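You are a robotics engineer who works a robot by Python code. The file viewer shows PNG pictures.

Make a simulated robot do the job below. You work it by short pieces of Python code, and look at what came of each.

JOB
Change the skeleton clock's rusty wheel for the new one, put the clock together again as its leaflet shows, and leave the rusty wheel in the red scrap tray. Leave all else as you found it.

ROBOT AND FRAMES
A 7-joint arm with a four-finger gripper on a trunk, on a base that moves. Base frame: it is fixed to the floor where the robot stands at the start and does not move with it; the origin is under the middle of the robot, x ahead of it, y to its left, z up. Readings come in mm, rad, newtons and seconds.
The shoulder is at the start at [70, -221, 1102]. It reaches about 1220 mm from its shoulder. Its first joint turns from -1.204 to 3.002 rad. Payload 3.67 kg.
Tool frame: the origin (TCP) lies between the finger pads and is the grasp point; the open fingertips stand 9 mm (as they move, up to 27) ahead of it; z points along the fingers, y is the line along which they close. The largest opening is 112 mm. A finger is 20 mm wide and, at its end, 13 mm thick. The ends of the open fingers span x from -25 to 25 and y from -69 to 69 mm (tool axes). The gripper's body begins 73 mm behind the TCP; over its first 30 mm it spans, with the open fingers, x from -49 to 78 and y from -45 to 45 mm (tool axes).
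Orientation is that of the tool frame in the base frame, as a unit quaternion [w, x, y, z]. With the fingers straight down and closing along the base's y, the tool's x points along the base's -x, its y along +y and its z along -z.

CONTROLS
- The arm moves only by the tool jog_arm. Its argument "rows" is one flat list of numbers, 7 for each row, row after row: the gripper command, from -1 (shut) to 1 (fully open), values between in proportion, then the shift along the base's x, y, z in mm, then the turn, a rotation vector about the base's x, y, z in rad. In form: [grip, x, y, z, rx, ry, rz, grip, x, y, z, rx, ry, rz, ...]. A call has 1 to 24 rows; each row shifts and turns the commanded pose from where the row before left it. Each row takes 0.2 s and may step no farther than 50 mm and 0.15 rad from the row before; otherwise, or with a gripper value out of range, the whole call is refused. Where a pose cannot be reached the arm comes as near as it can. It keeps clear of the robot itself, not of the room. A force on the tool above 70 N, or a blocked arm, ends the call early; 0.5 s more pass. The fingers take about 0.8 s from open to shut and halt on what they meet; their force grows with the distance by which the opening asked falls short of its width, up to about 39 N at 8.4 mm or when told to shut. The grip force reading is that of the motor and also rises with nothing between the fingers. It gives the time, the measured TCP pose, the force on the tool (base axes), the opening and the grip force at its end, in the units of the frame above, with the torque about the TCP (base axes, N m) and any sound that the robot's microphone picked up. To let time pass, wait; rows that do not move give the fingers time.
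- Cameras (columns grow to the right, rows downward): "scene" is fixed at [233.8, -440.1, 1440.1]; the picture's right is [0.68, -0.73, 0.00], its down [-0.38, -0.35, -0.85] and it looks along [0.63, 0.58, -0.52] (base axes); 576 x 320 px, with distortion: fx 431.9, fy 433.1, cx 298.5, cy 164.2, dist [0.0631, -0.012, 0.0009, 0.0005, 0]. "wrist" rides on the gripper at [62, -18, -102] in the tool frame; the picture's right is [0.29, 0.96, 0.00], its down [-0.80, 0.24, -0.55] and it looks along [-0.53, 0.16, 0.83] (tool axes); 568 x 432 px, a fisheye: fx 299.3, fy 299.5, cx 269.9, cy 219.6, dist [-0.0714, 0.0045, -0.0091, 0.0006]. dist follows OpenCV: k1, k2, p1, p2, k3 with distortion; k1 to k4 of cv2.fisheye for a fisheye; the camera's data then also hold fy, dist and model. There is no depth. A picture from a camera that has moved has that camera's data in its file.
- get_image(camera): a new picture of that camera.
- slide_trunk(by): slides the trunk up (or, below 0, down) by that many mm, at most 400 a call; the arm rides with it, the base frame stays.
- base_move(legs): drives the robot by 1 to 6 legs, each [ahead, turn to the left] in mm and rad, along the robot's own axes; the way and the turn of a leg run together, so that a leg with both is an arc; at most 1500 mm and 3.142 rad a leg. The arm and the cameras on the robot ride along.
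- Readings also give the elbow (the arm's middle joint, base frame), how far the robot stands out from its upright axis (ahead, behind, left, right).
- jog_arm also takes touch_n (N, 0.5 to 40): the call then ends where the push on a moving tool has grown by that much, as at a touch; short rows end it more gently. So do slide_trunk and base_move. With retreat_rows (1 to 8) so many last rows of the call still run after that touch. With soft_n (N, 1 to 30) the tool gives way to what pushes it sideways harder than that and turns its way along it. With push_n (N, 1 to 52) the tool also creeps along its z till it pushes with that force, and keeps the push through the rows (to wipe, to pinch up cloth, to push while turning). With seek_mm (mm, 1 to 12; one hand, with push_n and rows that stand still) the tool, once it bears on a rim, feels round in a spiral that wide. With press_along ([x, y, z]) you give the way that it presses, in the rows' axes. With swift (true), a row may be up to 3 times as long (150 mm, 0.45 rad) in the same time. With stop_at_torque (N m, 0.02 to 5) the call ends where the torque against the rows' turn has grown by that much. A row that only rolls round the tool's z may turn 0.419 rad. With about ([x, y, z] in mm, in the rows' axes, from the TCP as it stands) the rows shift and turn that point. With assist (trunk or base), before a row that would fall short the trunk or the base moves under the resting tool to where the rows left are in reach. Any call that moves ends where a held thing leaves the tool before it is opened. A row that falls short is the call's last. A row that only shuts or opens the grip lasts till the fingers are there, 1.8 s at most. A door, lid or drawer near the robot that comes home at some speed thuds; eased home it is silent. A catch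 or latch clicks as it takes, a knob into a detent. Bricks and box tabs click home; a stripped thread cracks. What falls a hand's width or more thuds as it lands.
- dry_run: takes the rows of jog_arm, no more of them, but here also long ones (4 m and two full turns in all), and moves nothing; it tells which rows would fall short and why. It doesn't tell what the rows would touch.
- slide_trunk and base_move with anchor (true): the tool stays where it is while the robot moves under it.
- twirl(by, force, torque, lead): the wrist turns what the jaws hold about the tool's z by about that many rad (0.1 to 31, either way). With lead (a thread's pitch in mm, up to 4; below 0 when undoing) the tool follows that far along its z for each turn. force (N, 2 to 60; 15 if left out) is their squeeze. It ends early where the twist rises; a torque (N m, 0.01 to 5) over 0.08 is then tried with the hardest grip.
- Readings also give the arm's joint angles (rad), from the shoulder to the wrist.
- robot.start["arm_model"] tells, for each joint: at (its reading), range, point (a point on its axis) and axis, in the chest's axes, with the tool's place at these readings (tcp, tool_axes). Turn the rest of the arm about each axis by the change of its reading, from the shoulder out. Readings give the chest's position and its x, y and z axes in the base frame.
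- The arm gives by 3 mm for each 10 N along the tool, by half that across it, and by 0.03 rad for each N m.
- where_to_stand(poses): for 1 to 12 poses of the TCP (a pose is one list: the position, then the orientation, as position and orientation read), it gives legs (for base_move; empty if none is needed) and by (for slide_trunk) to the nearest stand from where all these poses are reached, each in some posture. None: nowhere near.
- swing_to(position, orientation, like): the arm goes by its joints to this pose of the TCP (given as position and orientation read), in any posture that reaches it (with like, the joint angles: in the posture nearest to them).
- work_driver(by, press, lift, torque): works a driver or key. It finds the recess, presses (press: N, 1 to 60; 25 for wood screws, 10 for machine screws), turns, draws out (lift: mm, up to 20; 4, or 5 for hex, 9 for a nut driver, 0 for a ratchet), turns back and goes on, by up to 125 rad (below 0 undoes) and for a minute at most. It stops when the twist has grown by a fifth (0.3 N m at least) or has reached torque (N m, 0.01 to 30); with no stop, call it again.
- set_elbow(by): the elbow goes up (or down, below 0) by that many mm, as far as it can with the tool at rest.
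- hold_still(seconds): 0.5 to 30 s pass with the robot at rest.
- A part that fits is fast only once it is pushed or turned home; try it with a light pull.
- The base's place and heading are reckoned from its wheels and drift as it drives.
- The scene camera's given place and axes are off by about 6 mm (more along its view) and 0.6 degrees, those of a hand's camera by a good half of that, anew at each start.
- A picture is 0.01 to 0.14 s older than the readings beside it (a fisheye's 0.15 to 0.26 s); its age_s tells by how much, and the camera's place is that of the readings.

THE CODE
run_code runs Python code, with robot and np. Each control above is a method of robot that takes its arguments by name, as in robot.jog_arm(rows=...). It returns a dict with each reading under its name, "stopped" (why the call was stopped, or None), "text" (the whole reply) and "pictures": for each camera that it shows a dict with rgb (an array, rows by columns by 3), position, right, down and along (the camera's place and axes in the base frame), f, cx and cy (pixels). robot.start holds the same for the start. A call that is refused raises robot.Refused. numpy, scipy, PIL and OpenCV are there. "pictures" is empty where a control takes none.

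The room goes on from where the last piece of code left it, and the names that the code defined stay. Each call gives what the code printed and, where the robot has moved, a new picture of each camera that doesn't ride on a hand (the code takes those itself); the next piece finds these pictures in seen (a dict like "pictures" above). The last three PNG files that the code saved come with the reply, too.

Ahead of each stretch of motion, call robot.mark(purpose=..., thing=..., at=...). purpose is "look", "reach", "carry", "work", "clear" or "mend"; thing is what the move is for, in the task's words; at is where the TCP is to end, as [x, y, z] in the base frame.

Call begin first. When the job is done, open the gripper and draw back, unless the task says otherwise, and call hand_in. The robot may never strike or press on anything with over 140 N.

Request:
begin()

```text
The code runs in /workdir/runs/start0.
time_s: 0.0
position: [692.7, -245.4, 1066.9]
orientation: [-0.001, 0.0, 1.0, 0.0]
wrist_force: [-0.3, 0.2, -0.3]
moment: [-0.01, -0.02, 0.03]
grip_width: 112.2
grip_force: 0.0
joint angles: [2.754, 0.075, 0.014, 1.88, -0.098, -0.876, 0.047]
elbow: [301.2, -259.1, 1569.2]
trunk travel left (down, up): [-550.0, 290.0]
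robot x, y, heading: [1.0, -2.8, 0.002]
stands out: [748.0, 280.0, 300.0, 324.0]
chest position: [0.1, -0.7, 1100.9]
chest axes: [[1.0, 0.0, -0.0002], [0.0, 1.0, 0.0003], [0.0002, -0.0003, 1.0]]
at 0 s; pictures: scene
```

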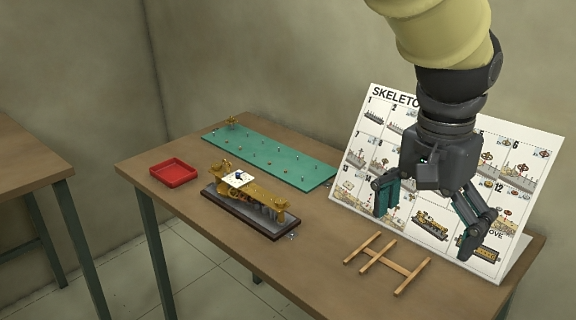

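```python
from PIL import Image
import cv2
print(robot.start.keys())
print(robot.start['arm_model'])
s=robot.get_image(camera='scene')
print(s['text'])
p=s['pictures']['scene']
print({k:v for k,v in p.items() if k!='rgb'})
Image.fromarray(p['rgb']).resize((1728,960),Image.LANCZOS).save('s.png')
w=robot.get_image(camera='wrist')
p=w['pictures']['wrist']
print({k:v for k,v in p.items() if k!='rgb'})
Image.fromarray(p['rgb']).resize((1136,864),Image.LANCZOS).save('w.png')
```

```text
dict_keys(['stopped', 'text', 'time_s', 'position', 'orientation', 'wrist_force', 'moment', 'grip_width', 'grip_force', 'joint angles', 'elbow', 'trunk travel left (down, up)', 'robot x, y, heading', 'stands out', 'chest position', 'chest axes', 'pictures', 'arm_model'])
{'at': [2.75378, 0.07505, 0.01431, 1.88007, -0.09756, -0.87598, 0.04747], 'range': [[-1.15192, 2.96706], [-0.40143, 2.56563], [-2.56563, 2.56563], [0.03491, 2.51327], [-2.86234, 2.86234], [-2.00713, 2.00713], [-3.00197, 3.00197]], 'point': [[69.8, -135.8, 0.1], [69.8, -221.1, 0.2], [128.6, -232.8, 144.2], [299.7, -259.5, 466.4], [441.0, -256.4, 396.1], [691.5, -244.5, 187.1], [691.5, -244.6, 132.1]], 'axis': [[0.0, -1.0, 0.0003], [0.9258, -0.0001, -0.3781], [0.377, -0.0747, 0.9232], [0.0151, 0.9971, 0.0745], [0.7674, 0.0362, -0.6402], [0.0474, -0.9989, 0.0004], [0.0002, -0.0003, -1.0]], 'slides': [False, False, False, False, False, False, False], 'tcp': [691.5, -244.6, -34.4], 'tool_axes': [[-1.0, 0.0, -0.0002], [0.0, 1.0, -0.0003], [0.0002, -0.0003, -1.0]]}
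taken
{'position': array([ 233.8, -440.1, 1440.1]), 'right': array([ 0.6787, -0.7344,  0.    ]), 'down': array([-0.3825, -0.3535, -0.8537]), 'along': array([ 0.627 ,  0.5794, -0.5208]), 'f': 431.9, 'cx': 298.5, 'cy': 164.2, 'fy': 433.1, 'dist': array([ 0.0631, -0.012 ,  0.0009,  0.0005,  0.    ]), 'model': 'radial', 'age_s': 0.076}
{'position': array([ 630. , -263.8, 1169.2]), 'right': array([-0.2896,  0.9571, -0.001 ]), 'down': array([0.7959, 0.2414, 0.5553]), 'along': array([ 0.5317,  0.1601, -0.8317]), 'f': 299.3, 'cx': 269.9, 'cy': 219.6, 'fy': 299.5, 'dist': array([-0.0714,  0.0045, -0.0091,  0.0006]), 'model': 'fisheye', 'age_s': 0.18}
at 0 s; pictures: s.png, w.png
```

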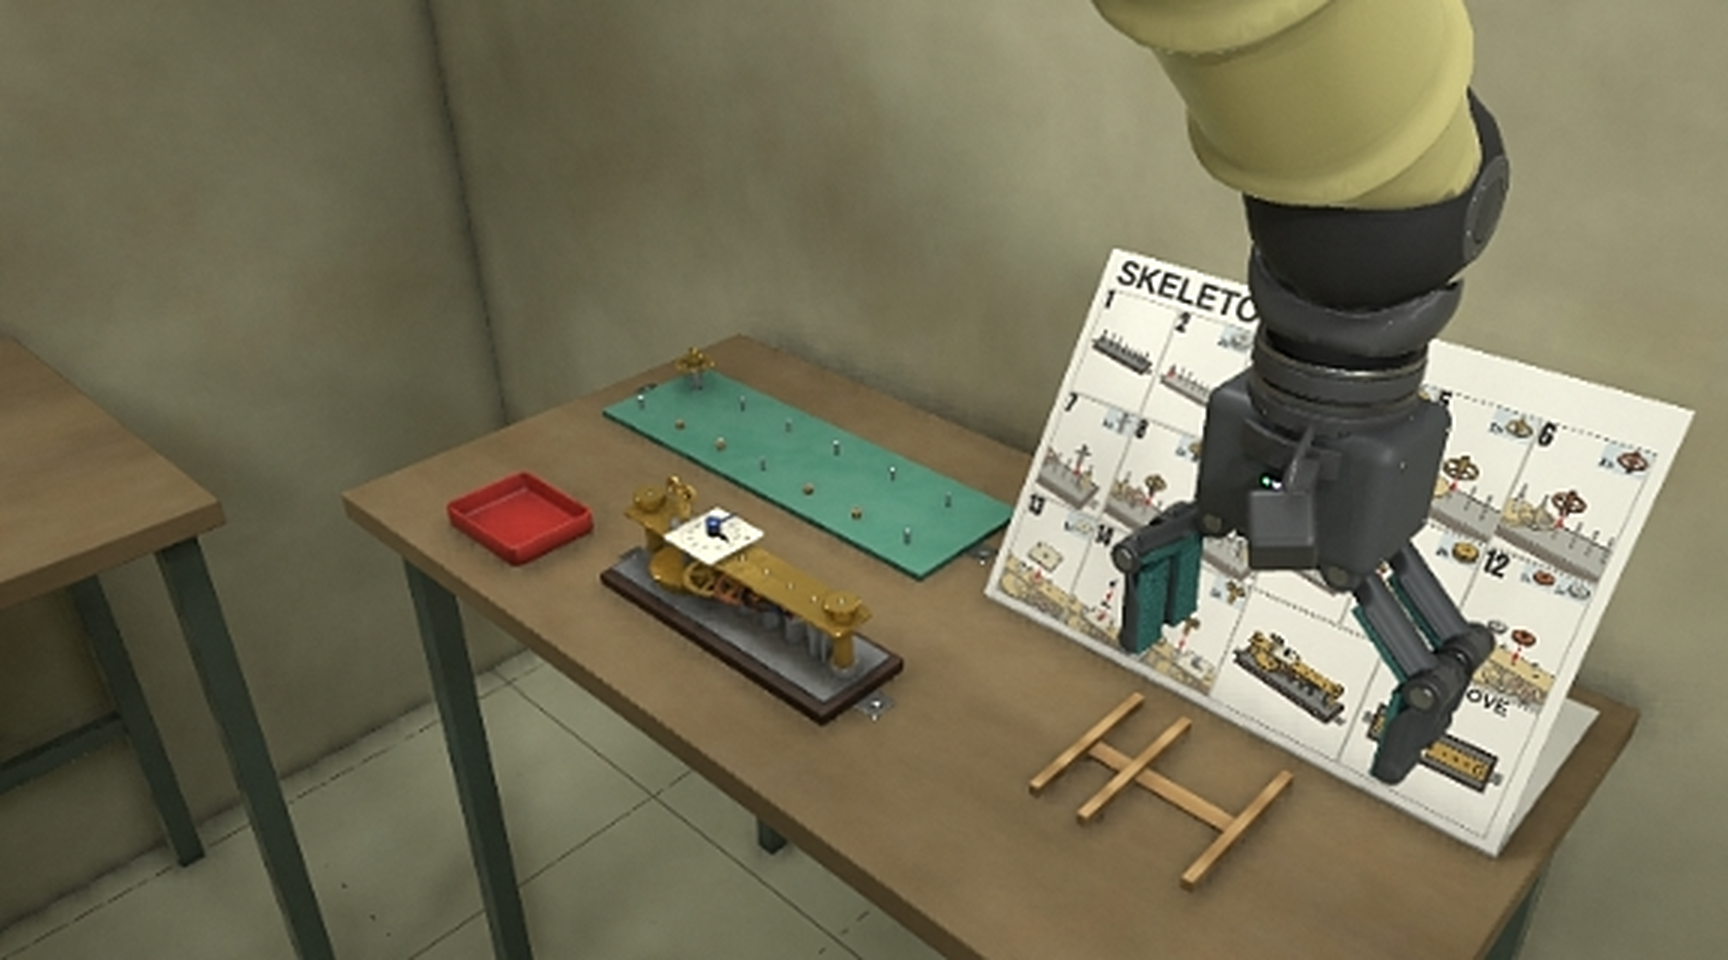

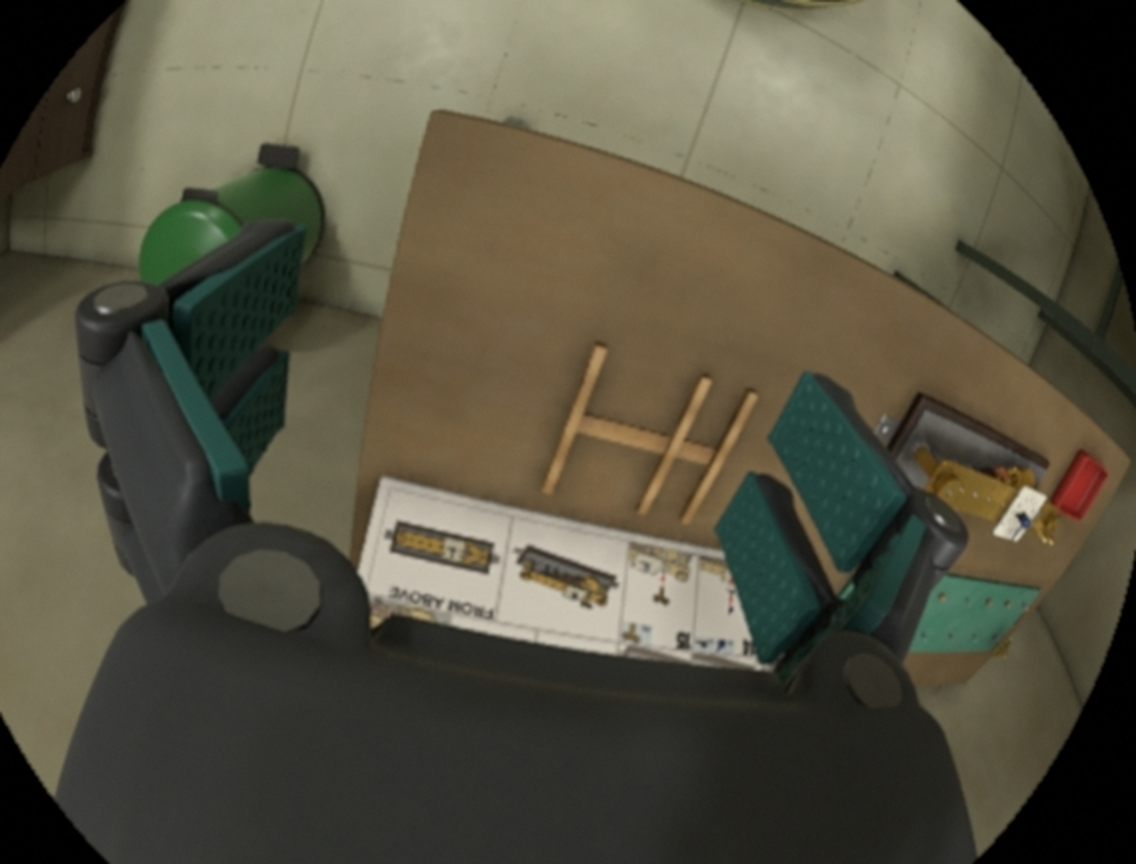

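```python
from scipy.spatial.transform import Rotation as Rot
import pickle, os
np.set_printoptions(precision=3,suppress=True,linewidth=160)
def K(p): return np.array([[p['f'],0,p['cx']],[0,p['fy'],p['cy']],[0,0,1.]])
def Rc(p): return np.array([p['right'],p['down'],p['along']]).T
def ray(p,uv):
    uv=np.array(uv,float).reshape(-1,1,2)
    if p['model']=='fisheye': n=cv2.fisheye.undistortPoints(uv,K(p),np.array(p['dist'],float)).reshape(-1,2)
    else: n=cv2.undistortPoints(uv,K(p),np.array(p['dist'],float)).reshape(-1,2)
    d=np.c_[n,np.ones(len(n))]@Rc(p).T
    d/=np.linalg.norm(d,axis=1)[:,None]
    return d if len(d)>1 else d[0]
def proj(p,X):
    X=np.array(X,float).reshape(-1,3)
    c=(X-p['position'])@Rc(p)
    if p['model']=='fisheye':
        r=np.hypot(c[:,0],c[:,1]); th=np.arctan2(r,c[:,2]); k=p['dist']
        td=th*(1+k[0]*th**2+k[1]*th**4+k[2]*th**6+k[3]*th**8)
        s=td/np.maximum(r,1e-9)
        uv=np.c_[p['f']*c[:,0]*s+p['cx'],p['fy']*c[:,1]*s+p['cy']]
    else:
        uv=cv2.projectPoints(c,np.zeros(3),np.zeros(3),K(p),np.array(p['dist'],float))[0].reshape(-1,2)
    return uv if len(uv)>1 else uv[0]
def onz(p,uv,z):
    d=np.atleast_2d(ray(p,uv)); X=p['position']+d*((z-p['position'][2])/d[:,2])[:,None]
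    return X if len(X)>1 else X[0]
def tri(obs):
    A=np.zeros((3,3));b=np.zeros(3)
    for p,uv in obs:
        d=ray(p,uv);M=np.eye(3)-np.outer(d,d);A+=M;b+=M@p['position']
    X=np.linalg.solve(A,b)
    return X,[np.round(proj(p,X)-uv,1).tolist() for p,uv in obs]
def crop(p,x0,y0,x1,y1,sc,fn):
    im=Image.fromarray(p['rgb']).crop((x0,y0,x1,y1)).resize((int((x1-x0)*sc),int((y1-y0)*sc)),Image.BICUBIC); im.save(fn)
S0=s['pictures']['scene'];W0=w['pictures']['wrist']
def s3(u,v): return np.array([(u+.5)/3-.5,(v+.5)/3-.5])
def w2(u,v): return np.array([(u+.5)/2-.5,(v+.5)/2-.5])
for n,a,b in [('rack1',(1187,880),(600,346)),('rack2',(1288,775),(548,490)),('rack3',(1034,786),(752,394)),('rack4',(1140,696),(687,520)),('leafR',(1497,855),(383,478)),('plinth',(823,712),(921,395)),('tablecorner',(345,497),(1128,460))]:
    print(n,tri([(S0,s3(*a)),(W0,w2(*b))]))
crop(S0,185,105,345,250,7,'s.png')
```

```text
rack1 (array([ 779.962, -180.263,  804.875]), [[-1.7, -0.6], [-2.4, 0.0]])
rack2 (array([ 916.071, -176.183,  795.395]), [[-2.5, -0.2], [-3.0, 0.7]])
rack3 (array([776.279, -63.526, 811.164]), [[-1.0, -1.1], [-1.7, -0.9]])
rack4 (array([882.238, -74.613, 832.358]), [[-1.5, -1.6], [-2.6, -1.3]])
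leafR (array([ 962.777, -307.381,  774.934]), [[-1.8, 0.8], [-1.5, 1.5]])
plinth (array([723.635,  84.335, 819.515]), [[0.1, 0.2], [0.2, 0.2]])
tablecorner (array([649.238, 644.826, 800.895]), [[0.0, 0.1], [0.0, 0.1]])
at 0 s; pictures: s.png
```

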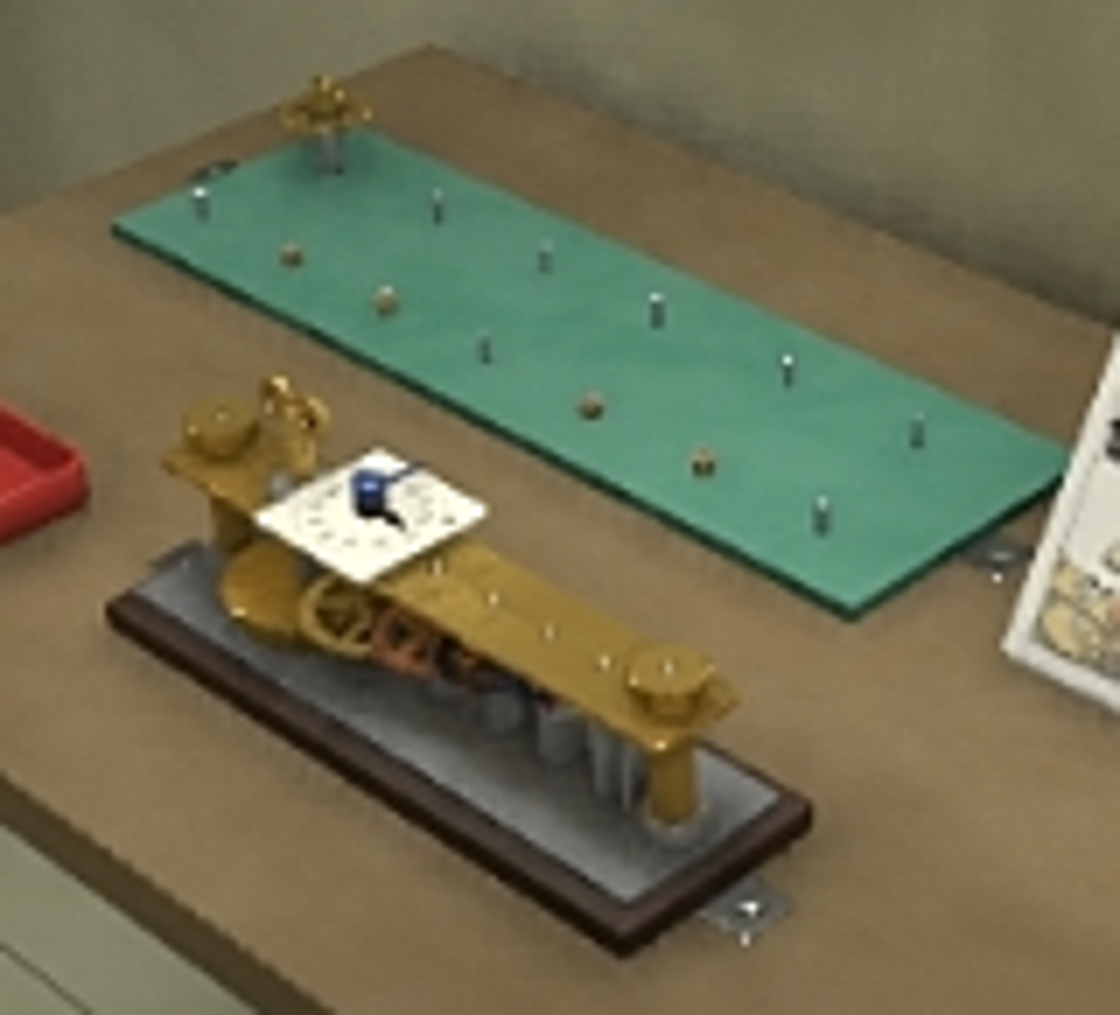

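```python
for n,a,z in [('leafBL',(987,597),800),('leafBR',(1497,857),800),('leafback',(1600,710),800),('tableFR',(1638,712),800),('tableFL',(741,335),800),('tableNL',(345,497),800),('tableN',(985,955),800),
 ('matNL',(604,413),805),('matNR',(921,576),805),('matFR',(1012,511),805),('matFL',(705,368),805),('tray',(520,515),810),('plNL',(602,577),818),('plNR',(823,712),818),('plFR',(904,660),818),
 ('rack1',(1187,880),815),('rack2',(1288,775),815),('rack3',(1034,786),815),('rack4',(1140,696),815),('newwheel',(696,389),805)]:
    print(n,onz(S0,s3(*a),z))
for n,a in [('r1',(600,346)),('r2',(548,490)),('r3',(752,394)),('r4',(687,520))]: print(n,onz(W0,w2(*a),815))
for n,a in [('tNR',(432,112)),('tN',(680,177)),('leafBR',(383,478))]: print(n,onz(W0,w2(*a),800))
BL=onz(S0,s3(987,597),800);BR=onz(S0,s3(1497,857),800)
e=(BL-BR)/np.linalg.norm(BL-BR)
for B,a in [(BL,(1116,250)),(BR,(1693,412))]:
    d=ray(S0,s3(*a)); t=(B-S0['position'])@e/(d@e); print(S0['position']+t*d)
```

```text
leafBL [934.012 103.643 800.   ]
leafBR [ 938.113 -314.611  800.   ]
leafback [1131.829 -313.42   800.   ]
tableFR [1148.26  -333.802  800.   ]
tableFL [1143.571  651.262  800.   ]
tableNL [650.153 646.95  800.   ]
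tableN [ 653.342 -124.216  800.   ]
matNL [909.543 600.273 805.   ]
matNR [913.822 159.868 805.   ]
matFR [1048.044  167.591  805.   ]
matFL [1050.546  605.739  805.   ]
tray [733.999 486.103 810.   ]
plNL [719.03 341.82 818.  ]
plNR [725.17   86.189 818.   ]
plFR [808.518  83.22  818.   ]
rack1 [ 772.117 -187.442  815.   ]
rack2 [ 898.152 -188.173  815.   ]
rack3 [771.954 -69.072 815.   ]
rack4 [898.607 -69.594 815.   ]
newwheel [1010.383  573.025  805.   ]
r1 [ 774.83  -179.625  815.   ]
r2 [ 898.486 -176.811  815.   ]
r3 [775.122 -62.471 815.   ]
r4 [896.732 -59.357 815.   ]
tNR [ 656.734 -324.614  800.   ]
tN [ 652.421 -166.398  800.   ]
leafBR [ 937.781 -302.467  800.   ]
[1083.707  105.111 1062.394]
[1075.136 -313.268 1068.159]
at 0 s; pictures: none, as the robot has not moved
```

```python
ST={'r':robot.start,'g':1.0}
PICS={}
def q2R(q): return Rot.from_quat([q[1],q[2],q[3],q[0]]).as_matrix()
def R2q(R):
    q=Rot.from_matrix(R).as_quat(); return [q[3],q[0],q[1],q[2]]
RD=np.array([[-1,0,0],[0,1,0],[0,0,-1.]])
def Rz(a): return Rot.from_rotvec([0,0,a]).as_matrix()
def Ry(a): return Rot.from_rotvec([0,a,0]).as_matrix()
def Rx(a): return Rot.from_rotvec([a,0,0]).as_matrix()
def pos(): return np.array(ST['r']['position'],float)
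def ori(): return q2R(ST['r']['orientation'])
def upd(r,show=True):
    if 'position' in r: ST['r']=r
    if show: print('t',r.get('time_s'),'stop',r.get('stopped'),'p',r.get('position'),'q',r.get('orientation'),'F',r.get('wrist_force'),'M',r.get('moment'),'w',r.get('grip_width'),'gf',r.get('grip_force'),{k:v for k,v in r.items() if 'sound' in k or 'hear' in k})
    return r
def mkrows(wps,step=45,rstep=0.13,p0=None,R0=None,g0=None):
    # wps: list of (pos,R or None,grip or None)
    p0=pos() if p0 is None else p0; R0=ori() if R0 is None else R0; g0=ST['g'] if g0 is None else g0
    rows=[]
    for wp in wps:
        p1=np.array(wp[0],float); R1=R0 if len(wp)<2 or wp[1] is None else wp[1]; g1=g0 if len(wp)<3 or wp[2] is None else wp[2]
        st=wp[3] if len(wp)>3 else step
        rv=Rot.from_matrix(R1@R0.T).as_rotvec()
        n=max(1,int(np.ceil(np.linalg.norm(p1-p0)/st)),int(np.ceil(np.linalg.norm(rv)/rstep)))
        for i in range(n): rows.append([g1,*((p1-p0)/n),*(rv/n)])
        p0,R0,g0=p1,R1,g1
    return rows
def jog(rows,show=True,**kw):
    r=None
    for i in range(0,len(rows),24):
        ch=rows[i:i+24]
        r=robot.jog_arm(rows=[float(x) for row in ch for x in row],**kw); ST['g']=ch[-1][0]; upd(r,show)
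        if r['stopped']: break
    return r
def go(*wps,step=45,show=True,**kw): return jog(mkrows(wps,step),show,**kw)
def dry(*wps):
    rows=mkrows(wps,step=400,rstep=1.0); print(robot.dry_run(rows=[float(x) for row in rows for x in row])['text'])
def shot(name,cam='wrist'):
    p=robot.get_image(camera=cam)['pictures'][cam]; p=dict(p); p['tcp']=pos(); p['R']=ori(); PICS[name]=p
    pickle.dump(PICS,open('pics.pkl','wb')); return p
def show(p,fn,sc=2,rot=False,box=None):
    im=Image.fromarray(p['rgb'])
    if box: im=im.crop(box)
    im=im.resize((int(im.width*sc),int(im.height*sc)),Image.BICUBIC)
    if rot: im=im.rotate(180)
    im.save(fn)
def rect(p,O,U,V,w,h,res):
    # image of plane O+u*U+v*V
    u,v=np.meshgrid((np.arange(int(w*res))+.5)/res,(np.arange(int(h*res))+.5)/res)
    X=np.array(O)+u[...,None]*np.array(U)+v[...,None]*np.array(V)
    uv=proj(p,X.reshape(-1,3)).reshape(u.shape+(2,)).astype(np.float32)
    return cv2.remap(p['rgb'],uv[...,0],uv[...,1],cv2.INTER_CUBIC)
RL=Rz(-0.12)@Ry(-0.68)@RD
print(RL)
dry(([922,-205,1010],RL),([922,60,1010],RL))
robot.mark(purpose='look',thing='leaflet',at=[922,-205,1010])
r=go(([922,-205,1010],RL,1.0))
print(r['text'])
p=shot('L1'); show(p,'w.png',2.5,True)
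```

```text
[[-0.772  0.12   0.624]
 [ 0.093  0.993 -0.075]
 [-0.629  0.    -0.778]]
every row is in reach
t 1.7 stop None p [919.3, -209.5, 1011.8] q [0.331, 0.058, 0.942, -0.02] F [-0.2, 0.0, -0.3] M [0.01, -0.03, 0.02] w 112.2 gf 0.1 {}
time_s: 1.7
position: [919.3, -209.5, 1011.8]
orientation: [0.331, 0.058, 0.942, -0.02]
wrist_force: [-0.2, 0.0, -0.3]
moment: [0.01, -0.03, 0.02]
grip_width: 112.2
grip_force: 0.1
joint angles: [2.492, -0.108, -0.044, 1.698, -0.038, -0.129, 0.227]
elbow: [411.2, -166.2, 1492.8]
joints allow a turn about the tool's z of: [2.094, -4.363]
trunk travel left (down, up): [-550.0, 290.0]
robot x, y, heading: [1.0, -2.8, 0.002]
stands out: [952.0, 280.0, 300.0, 300.0]
chest position: [-0.2, -0.8, 1100.9]
chest axes: [[1.0, -0.0002, 0.0001], [0.0002, 1.0, 0.0003], [-0.0001, -0.0003, 1.0]]
at 2 s; pictures: scene, w.png
```

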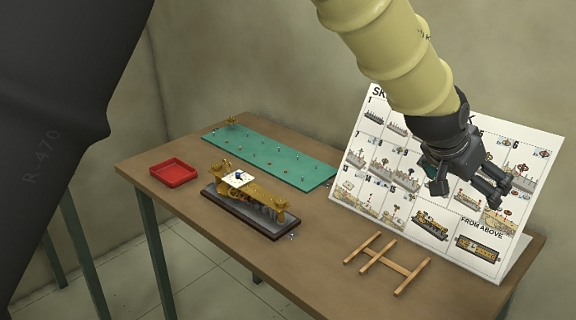

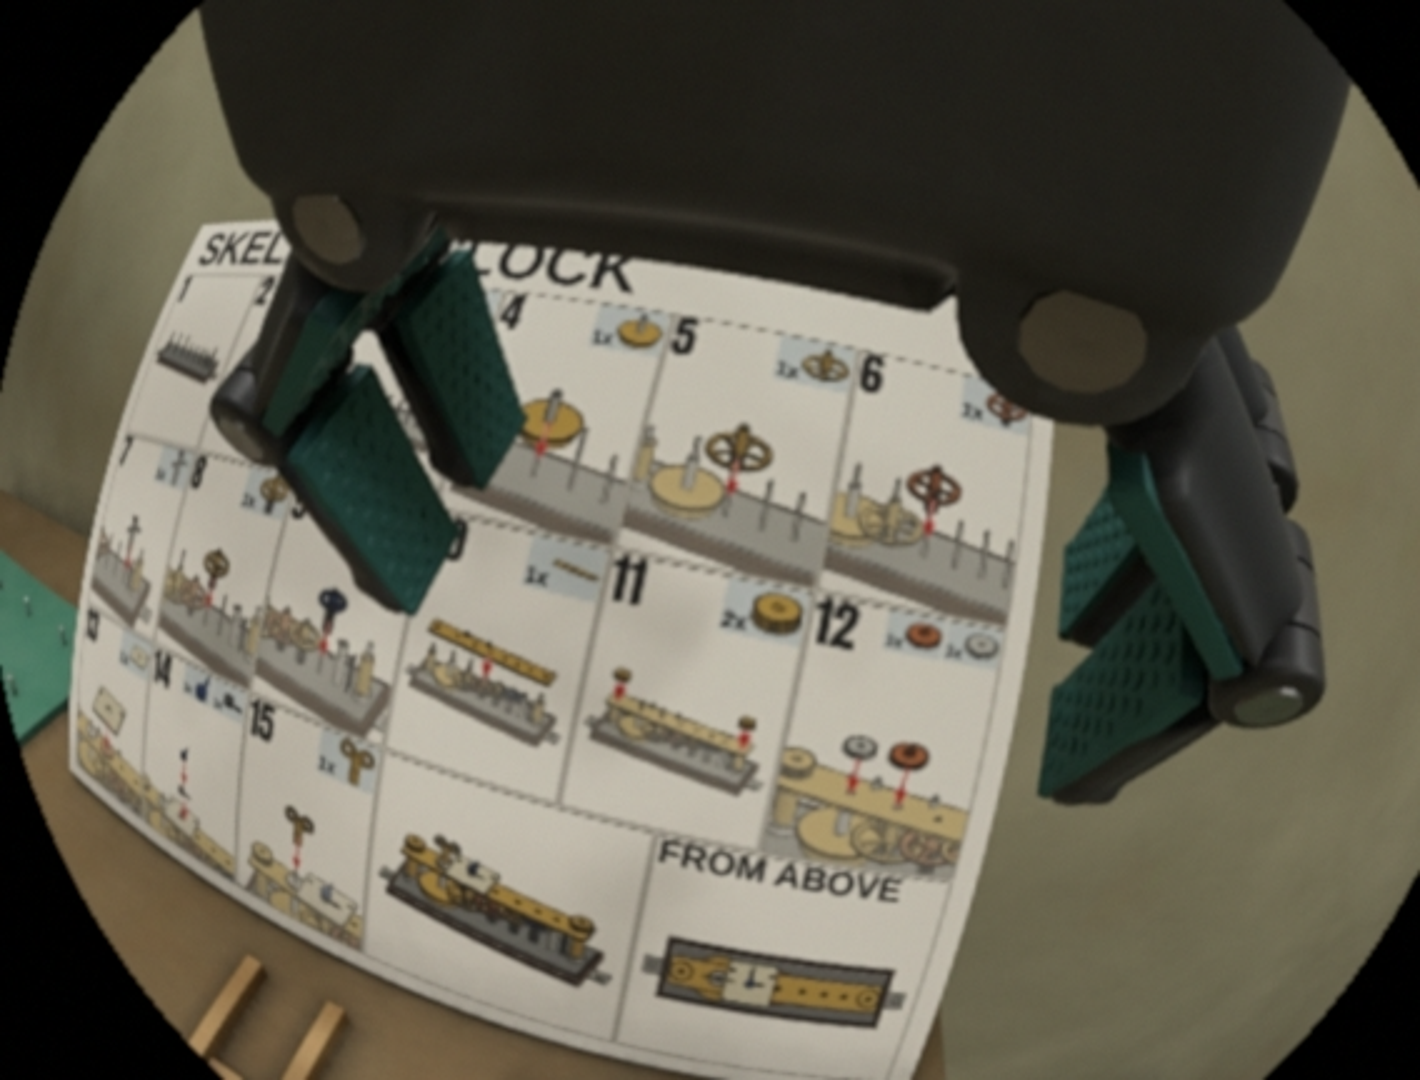

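```python
def shot(name,cam='wrist',n=4):
    ps=[robot.get_image(camera=cam) for i in range(n)]
    p=dict(ps[-1]['pictures'][cam]); 
    p['rgb']=np.mean([x['pictures'][cam]['rgb'].astype(float) for x in ps],0).round().astype(np.uint8)
    if cam=='wrist':
        # tool pose from the camera's pose
        p['R']=Rc(p)@RCT.T; p['tcp']=p['position']-p['R']@TCT
    PICS[name]=p
    pickle.dump(PICS,open('pics.pkl','wb')); return p
R_s=q2R(robot.start['orientation']); RCT=R_s.T@Rc(W0); TCT=R_s.T@(W0['position']-np.array(robot.start['position']))
print(RCT,TCT)
PICS['S0']=S0;PICS['W0']=W0
p=shot('L1'); print(p['tcp'],R2q(p['R']))
robot.mark(purpose='look',thing='leaflet',at=[935,50,990])
go(([935,-75,995],RL))
p=shot('L2'); print(p['tcp'])
go(([935,50,990],RL))
p=shot('L3'); print(p['tcp'])
O=np.array([1080,110,1066.]);V=np.array([936-1080,0,800-1066.]);V/=np.linalg.norm(V);U=np.array([0,-1,0.])
for n in ['L1','L2','L3']:
    Image.fromarray(rect(PICS[n],O,U,V,425,305,4)).save(n+'.png')
```

```text
[[ 0.29  -0.795 -0.533]
 [ 0.957  0.241  0.16 ]
 [ 0.002 -0.557  0.831]] [  62.904  -18.4   -102.174]
[ 919.05  -208.042 1011.952] [np.float64(0.32918467211631175), np.float64(0.05795385461911988), np.float64(0.9422981639190875), np.float64(-0.01878756645175097)]
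t 4.3 stop None p [935.2, -73.1, 993.9] q [0.333, 0.057, 0.941, -0.019] F [1.0, 0.1, 0.1] M [0.0, 0.0, -0.01] w 112.2 gf 0.0 {}
[936.775 -73.423 993.544]
t 5.4 stop None p [937.1, 50.8, 989.7] q [0.336, 0.056, 0.94, -0.023] F [0.6, -0.2, -0.4] M [0.05, 0.0, 0.01] w 112.2 gf 0.0 {}
[938.883  49.501 991.517]
at 5 s; pictures: scene, L1.png, L2.png, L3.png
```

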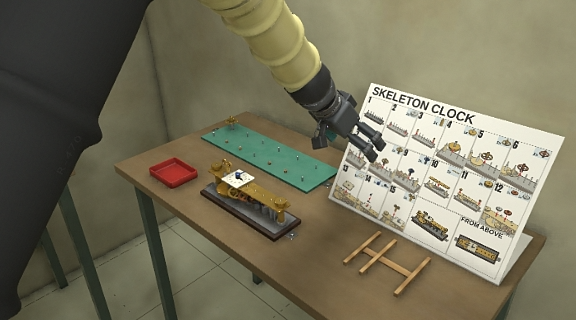

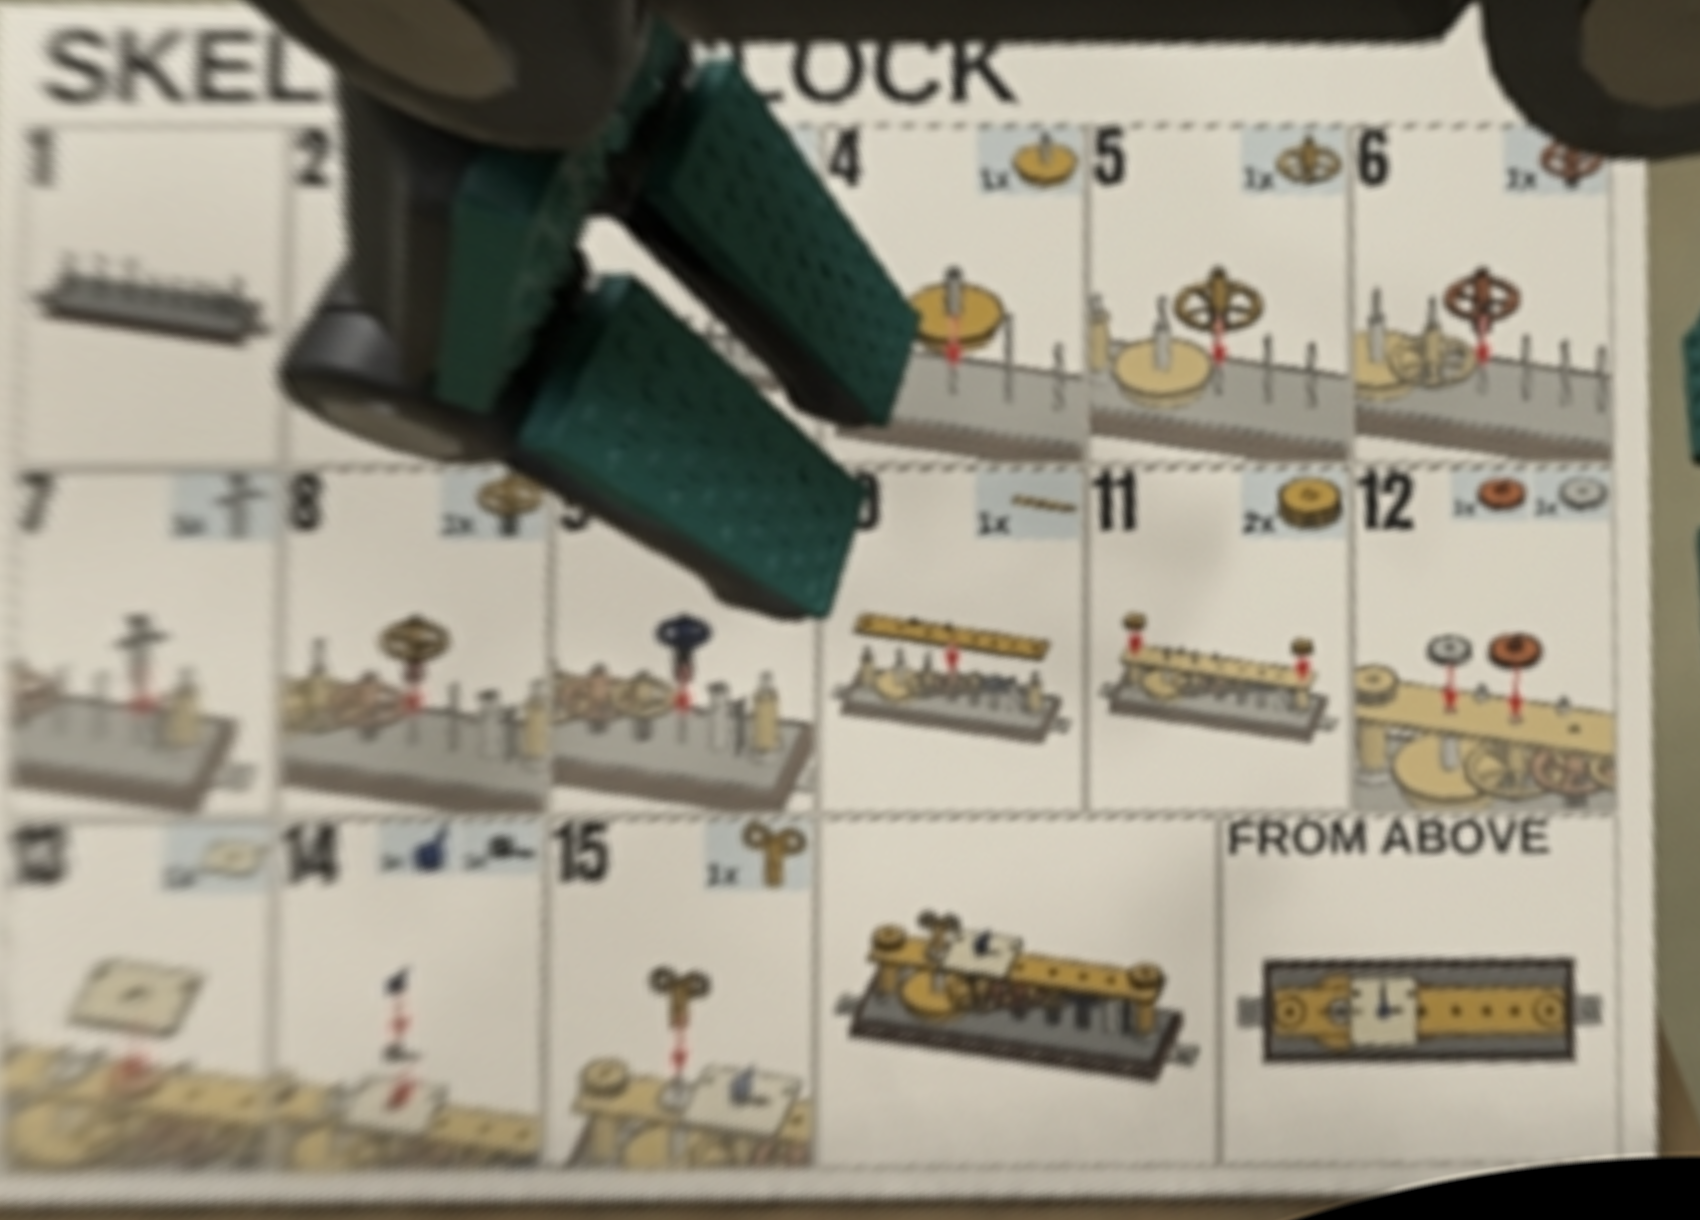

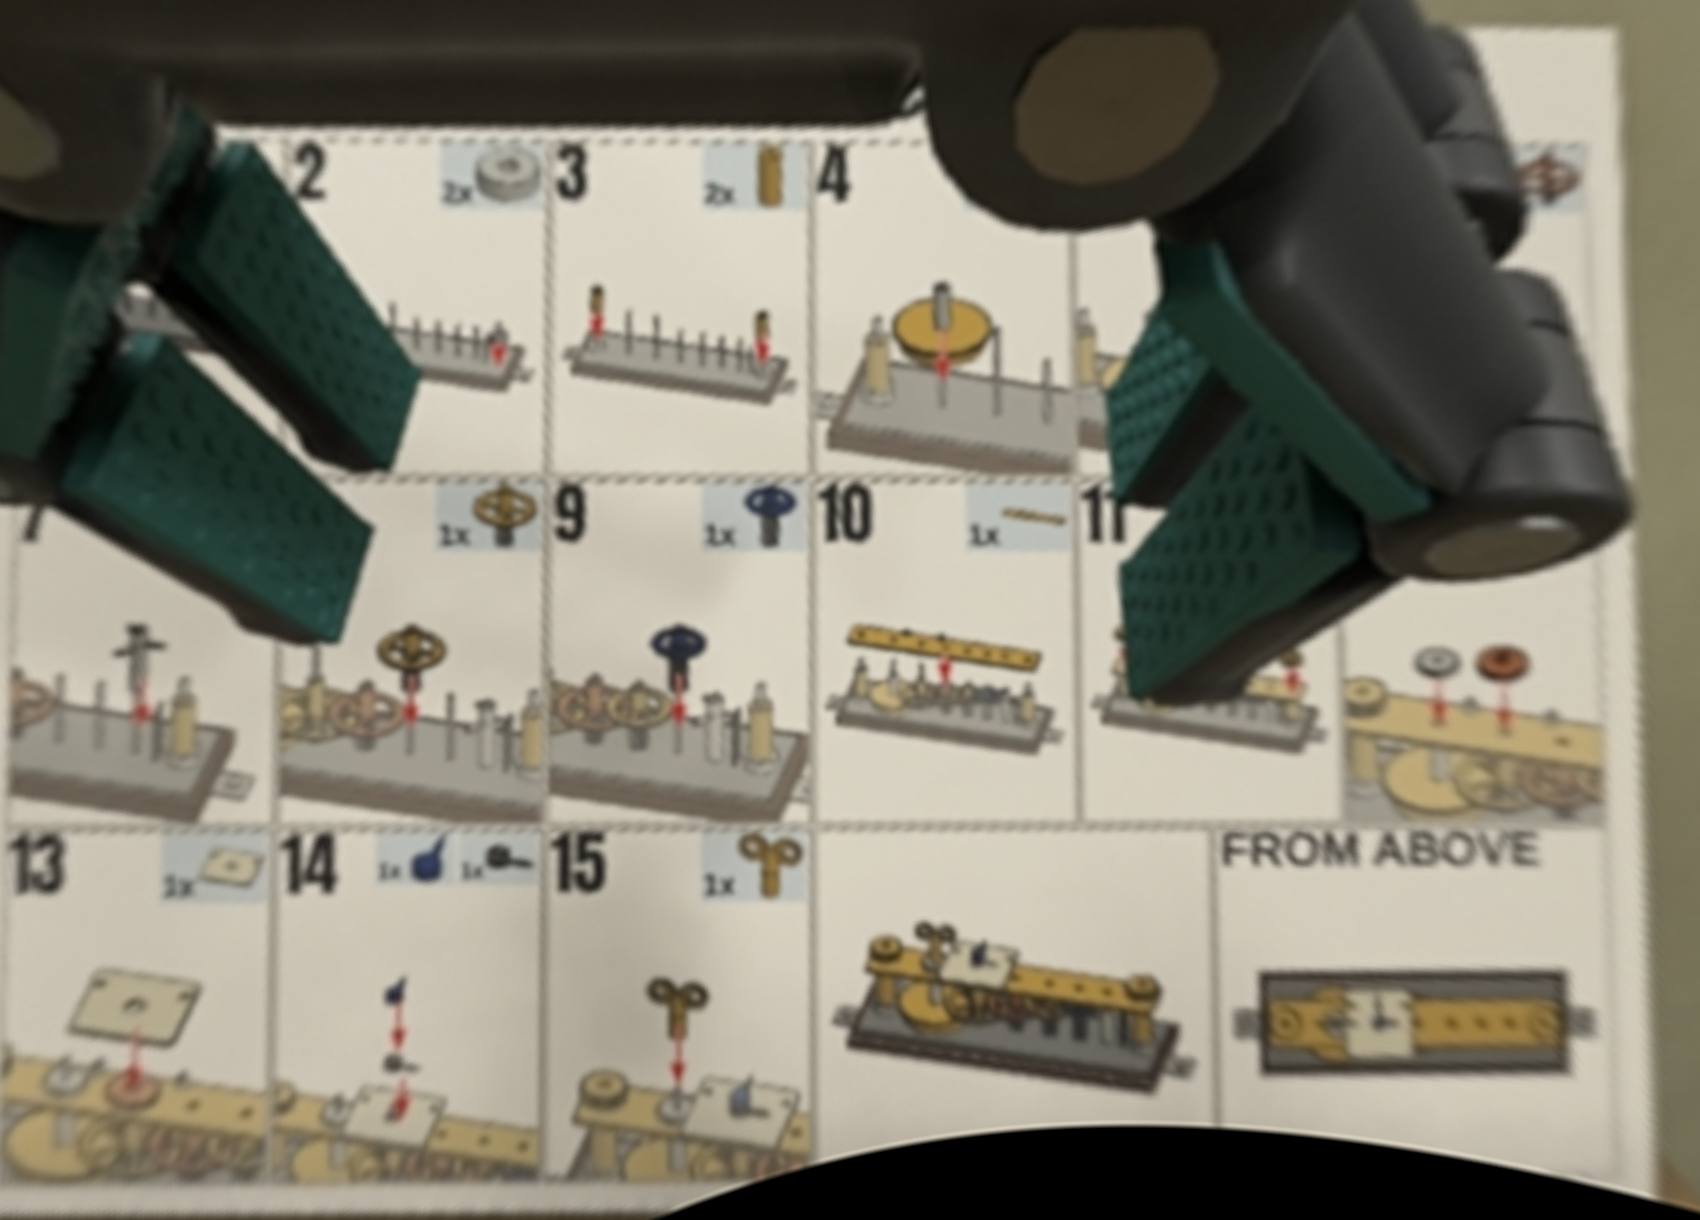

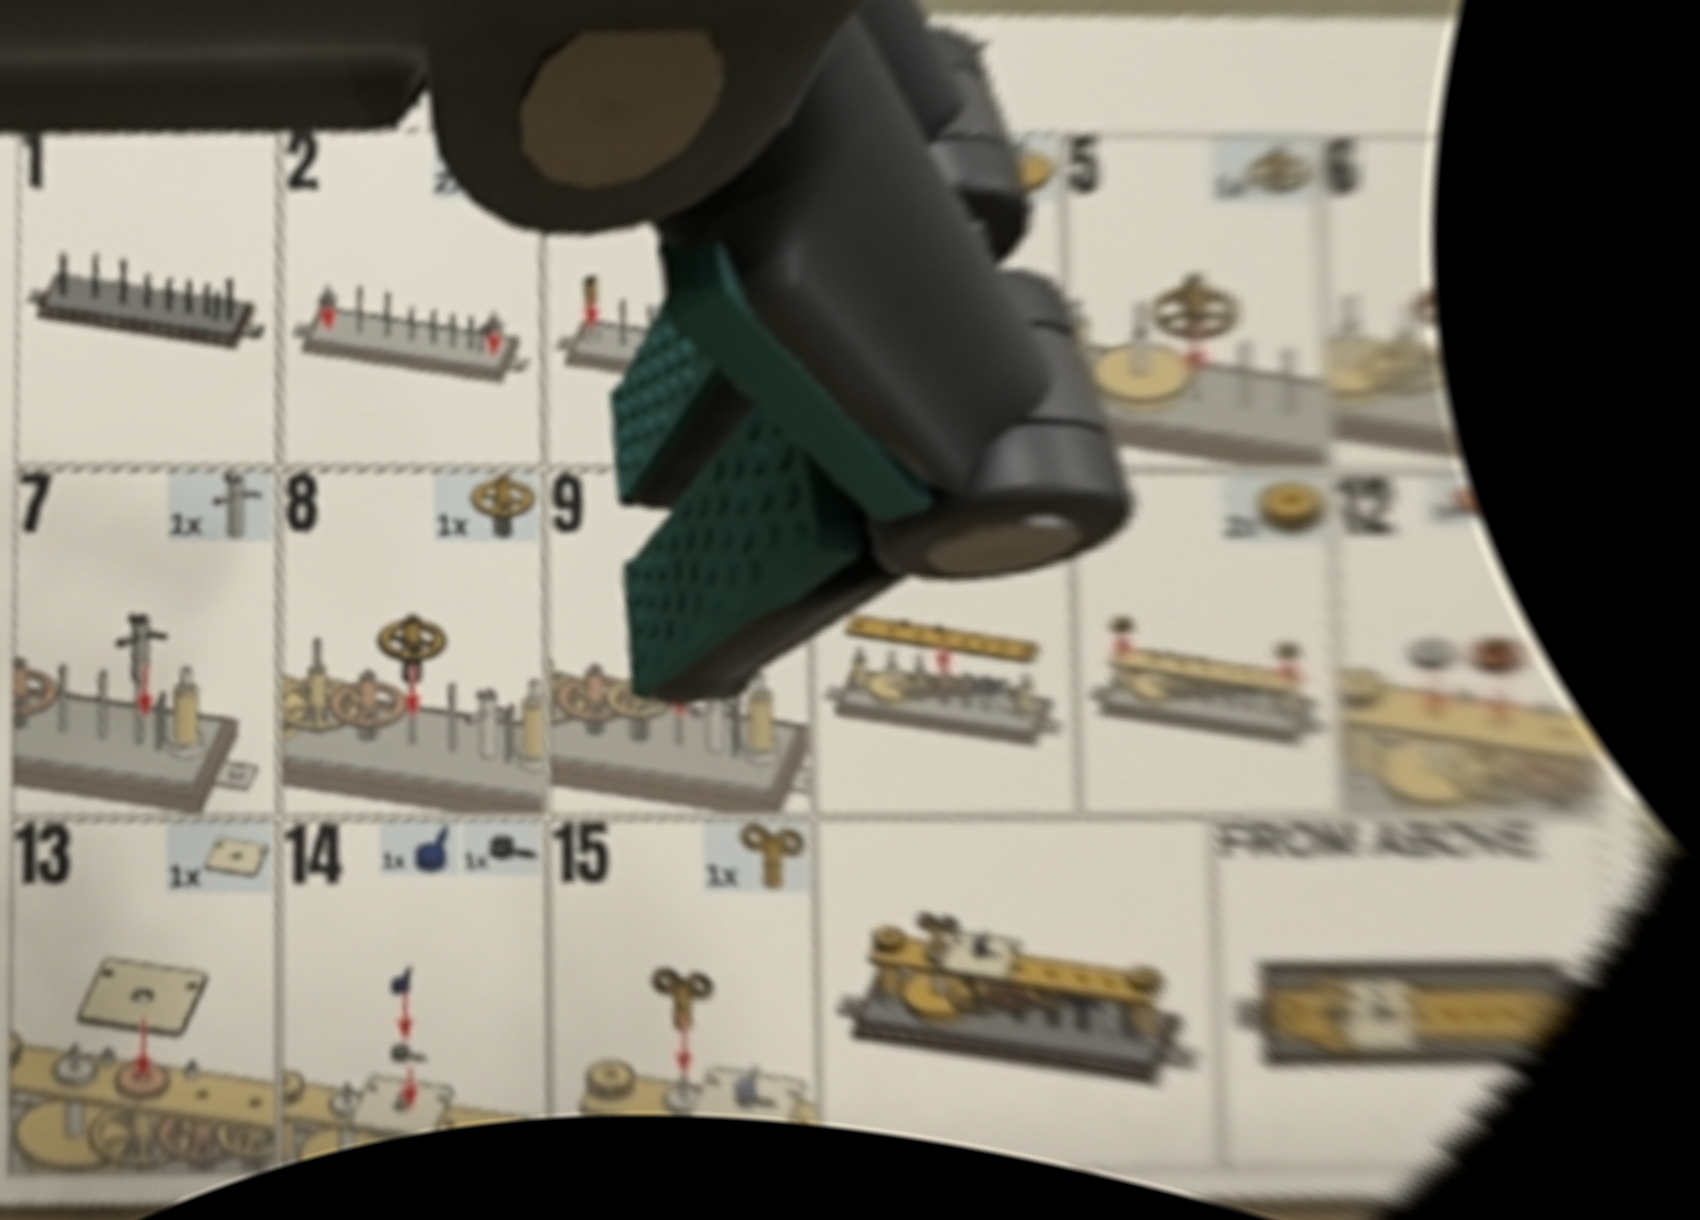

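```python
g=robot.get_image(camera='scene'); print(g.keys())
S1=shot('S1','scene',8)
qs=[]
for P,y in [([1012,573,850],0),([1012,573,850],1.57),([765,105,920],1.57),([835,-125,840],1.57),([734,486,840],1.57),([765,320,920],0)]:
    qs.append([*P,*[float(x) for x in R2q(Rz(y)@RD)]])
print(robot.where_to_stand(poses=qs)['text'])
robot.mark(purpose='reach',thing='skeleton clock',at=[937,50,990])
r=upd(robot.base_move(legs=[[0,0.62],[265,0]],anchor=True)); print(r['text'])
show(S1,'s.png',7,box=(185,105,345,250))
```

```text
dict_keys(['stopped', 'text', 'taken', 'pictures'])
legs: [[0.0, 0.785], [424.3, 0.0], [0.0, -0.785]]
by: 0.0
t 14.2 stop None p [936.0, 45.9, 990.5] q [0.335, 0.056, 0.94, -0.019] F [-0.5, 0.1, 1.0] M [-0.01, 0.04, -0.02] w 112.2 gf 0.1 {}
time_s: 14.2
position: [936.0, 45.9, 990.5]
orientation: [0.335, 0.056, 0.94, -0.019]
wrist_force: [-0.5, 0.1, 1.0]
moment: [-0.01, 0.04, -0.02]
grip_width: 112.2
grip_force: 0.1
joint angles: [2.574, -0.218, -0.607, 2.241, -0.909, 0.248, 1.414]
elbow: [504.8, 199.3, 1514.8]
trunk travel left (down, up): [-550.0, 290.0]
robot x, y, heading: [126.0, 89.6, 0.616]
stands out: [700.0, 280.0, 300.0, 571.0]
chest position: [126.4, 90.1, 1101.5]
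chest axes: [[0.8157, 0.5785, 0.0001], [-0.5785, 0.8157, 0.0003], [0.0001, -0.0003, 1.0]]
cut short: leg 2
at 14 s; pictures: scene, s.png
```

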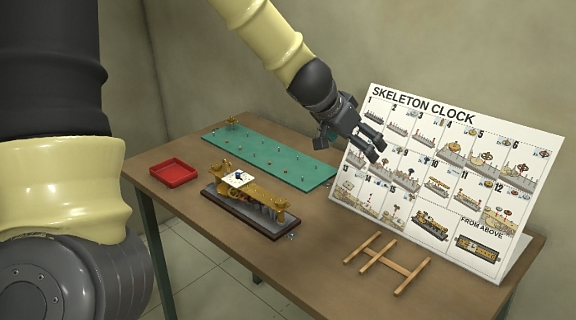

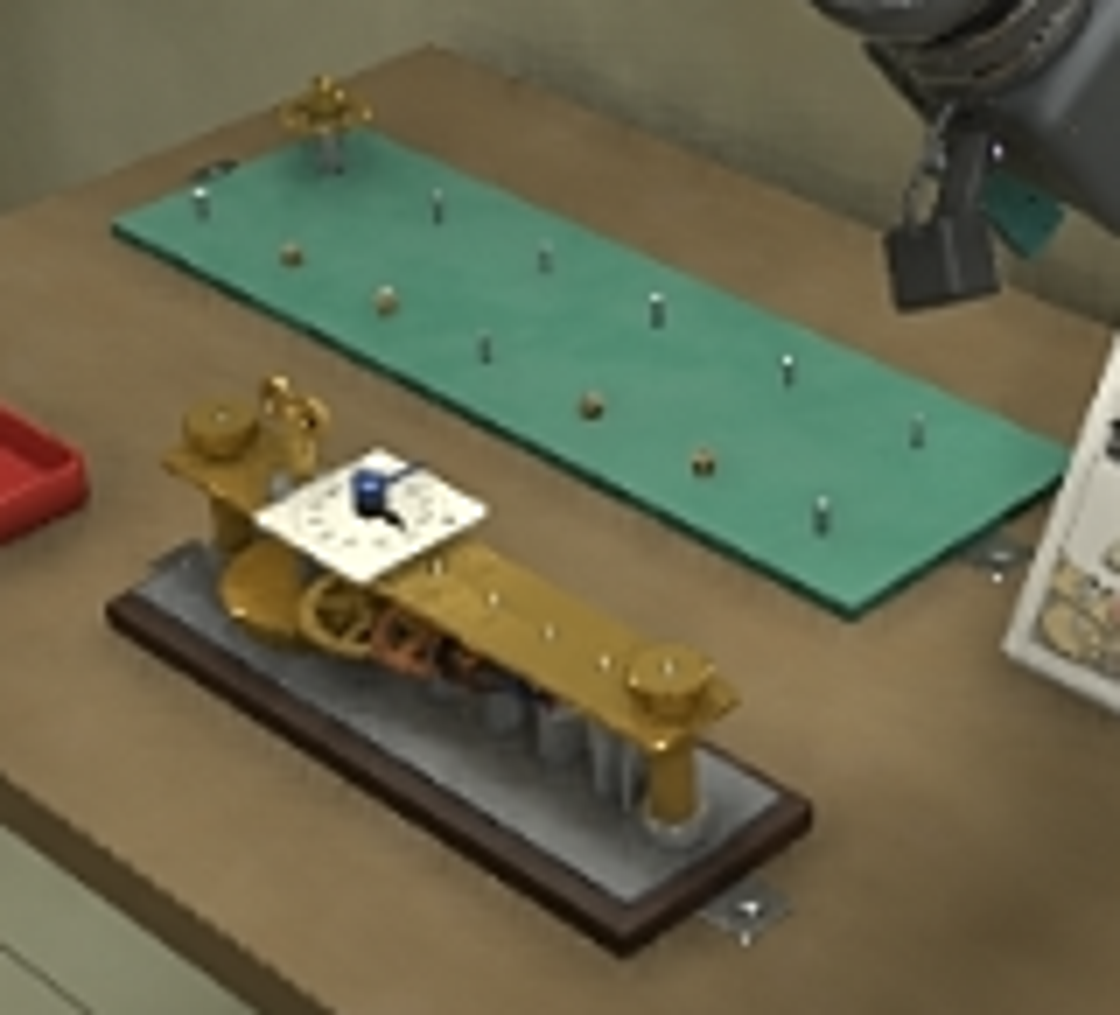

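```python
print(robot.where_to_stand(poses=qs)['text'])
for y in (0,1.57,-1.57):
    R=Rz(y)@RD
    print('yaw',y)
    dry(([900,250,1020],R),([1012,573,950],R),([1012,573,840],R),([765,320,920],R),([765,105,900],R),([835,-125,840],R))
```

```text
legs: [[0.0, 0.785], [212.1, 0.0], [0.0, -0.785]]
by: 0.0
yaw 0
every row is in reach
yaw 1.57
every row is in reach
yaw -1.57
every row is in reach
at 14 s; pictures: scene
```

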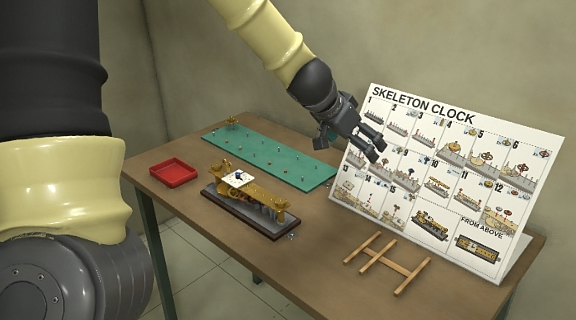

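```python
def rd(t=0.5,show=True): return upd(robot.hold_still(seconds=t),show)
def chk():
    rd(0.5)
    p=robot.get_image(camera='wrist')['pictures']['wrist']
    print('  TCT',ori().T@(p['position']-pos()),'dR',Rot.from_matrix((ori().T@Rc(p))@RCT.T).as_rotvec(),p['position'])
chk();chk()
shot('L4')
RA=Rz(np.pi/2)@RD
robot.mark(purpose='reach',thing='winding key',at=[765,285,960])
go(([870,150,1000],Rz(0.8)@RD))
chk()
p=shot('A1'); show(p,'w1.png',2.5)
go(([775,215,985],RA))
chk()
p=shot('A2'); show(p,'w2.png',2.5)
print(ST['r']['text'])
```

```text
t 14.8 stop None p [936.2, 46.0, 990.2] q [0.335, 0.057, 0.94, -0.02] F [-0.4, 0.0, 0.2] M [-0.02, 0.04, 0.03] w 112.2 gf 0.0 {}
  TCT [  60.907  -16.774 -100.73 ] dR [-0.001  0.005  0.001] [ 824.1   42.7 1029.7]
t 15.3 stop None p [936.1, 46.0, 990.3] q [0.335, 0.057, 0.94, -0.02] F [0.6, -0.1, 0.8] M [0.0, 0.03, 0.0] w 112.2 gf 0.1 {}
  TCT [  60.884  -16.862 -100.582] dR [-0.001  0.005  0.001] [ 824.1   42.6 1029.7]
t 17.8 stop None p [871.7, 149.9, 998.9] q [0.0, -0.391, 0.92, 0.0] F [0.1, 0.2, 0.3] M [0.0, 0.0, -0.02] w 112.2 gf 0.1 {}
t 18.3 stop None p [871.9, 149.5, 998.7] q [0.0, -0.391, 0.92, 0.0] F [-0.1, -0.9, -0.9] M [-0.01, -0.03, 0.01] w 112.2 gf 0.1 {}
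  TCT [  59.033  -18.154 -101.9  ] dR [-0.     0.004  0.001] [ 844.    94.4 1100.6]
t 20.0 stop None p [775.7, 217.9, 985.2] q [0.0, -0.706, 0.709, 0.001] F [-0.1, 0.4, -0.3] M [-0.03, 0.02, -0.04] w 112.2 gf 0.0 {}
t 20.5 stop None p [775.2, 217.5, 985.0] q [0.0, -0.706, 0.708, 0.0] F [-0.3, -0.3, -0.5] M [-0.03, -0.03, 0.02] w 112.2 gf 0.1 {}
  TCT [  63.054  -16.178 -102.6  ] dR [-0.002  0.003  0.   ] [ 791.2  154.4 1087.6]
time_s: 20.5
position: [775.2, 217.5, 985.0]
orientation: [0.0, -0.706, 0.708, 0.0]
wrist_force: [-0.3, -0.3, -0.5]
mean force: [0.07, -0.17, -0.23]
moment: [-0.03, -0.03, 0.02]
grip_width: 112.2
grip_force: 0.1
joint angles: [2.667, 0.688, 0.393, 2.143, -0.983, -0.991, -0.166]
elbow: [672.6, -185.3, 1454.5]
trunk travel left (down, up): [-550.0, 290.0]
robot x, y, heading: [125.9, 89.5, 0.616]
stands out: [678.0, 280.0, 300.0, 637.0]
chest position: [126.8, 89.8, 1101.9]
chest axes: [[0.8157, 0.5785, -0.0002], [-0.5785, 0.8157, 0.0007], [0.0005, -0.0004, 1.0]]
at 20 s; pictures: scene, w1.png, w2.png
```

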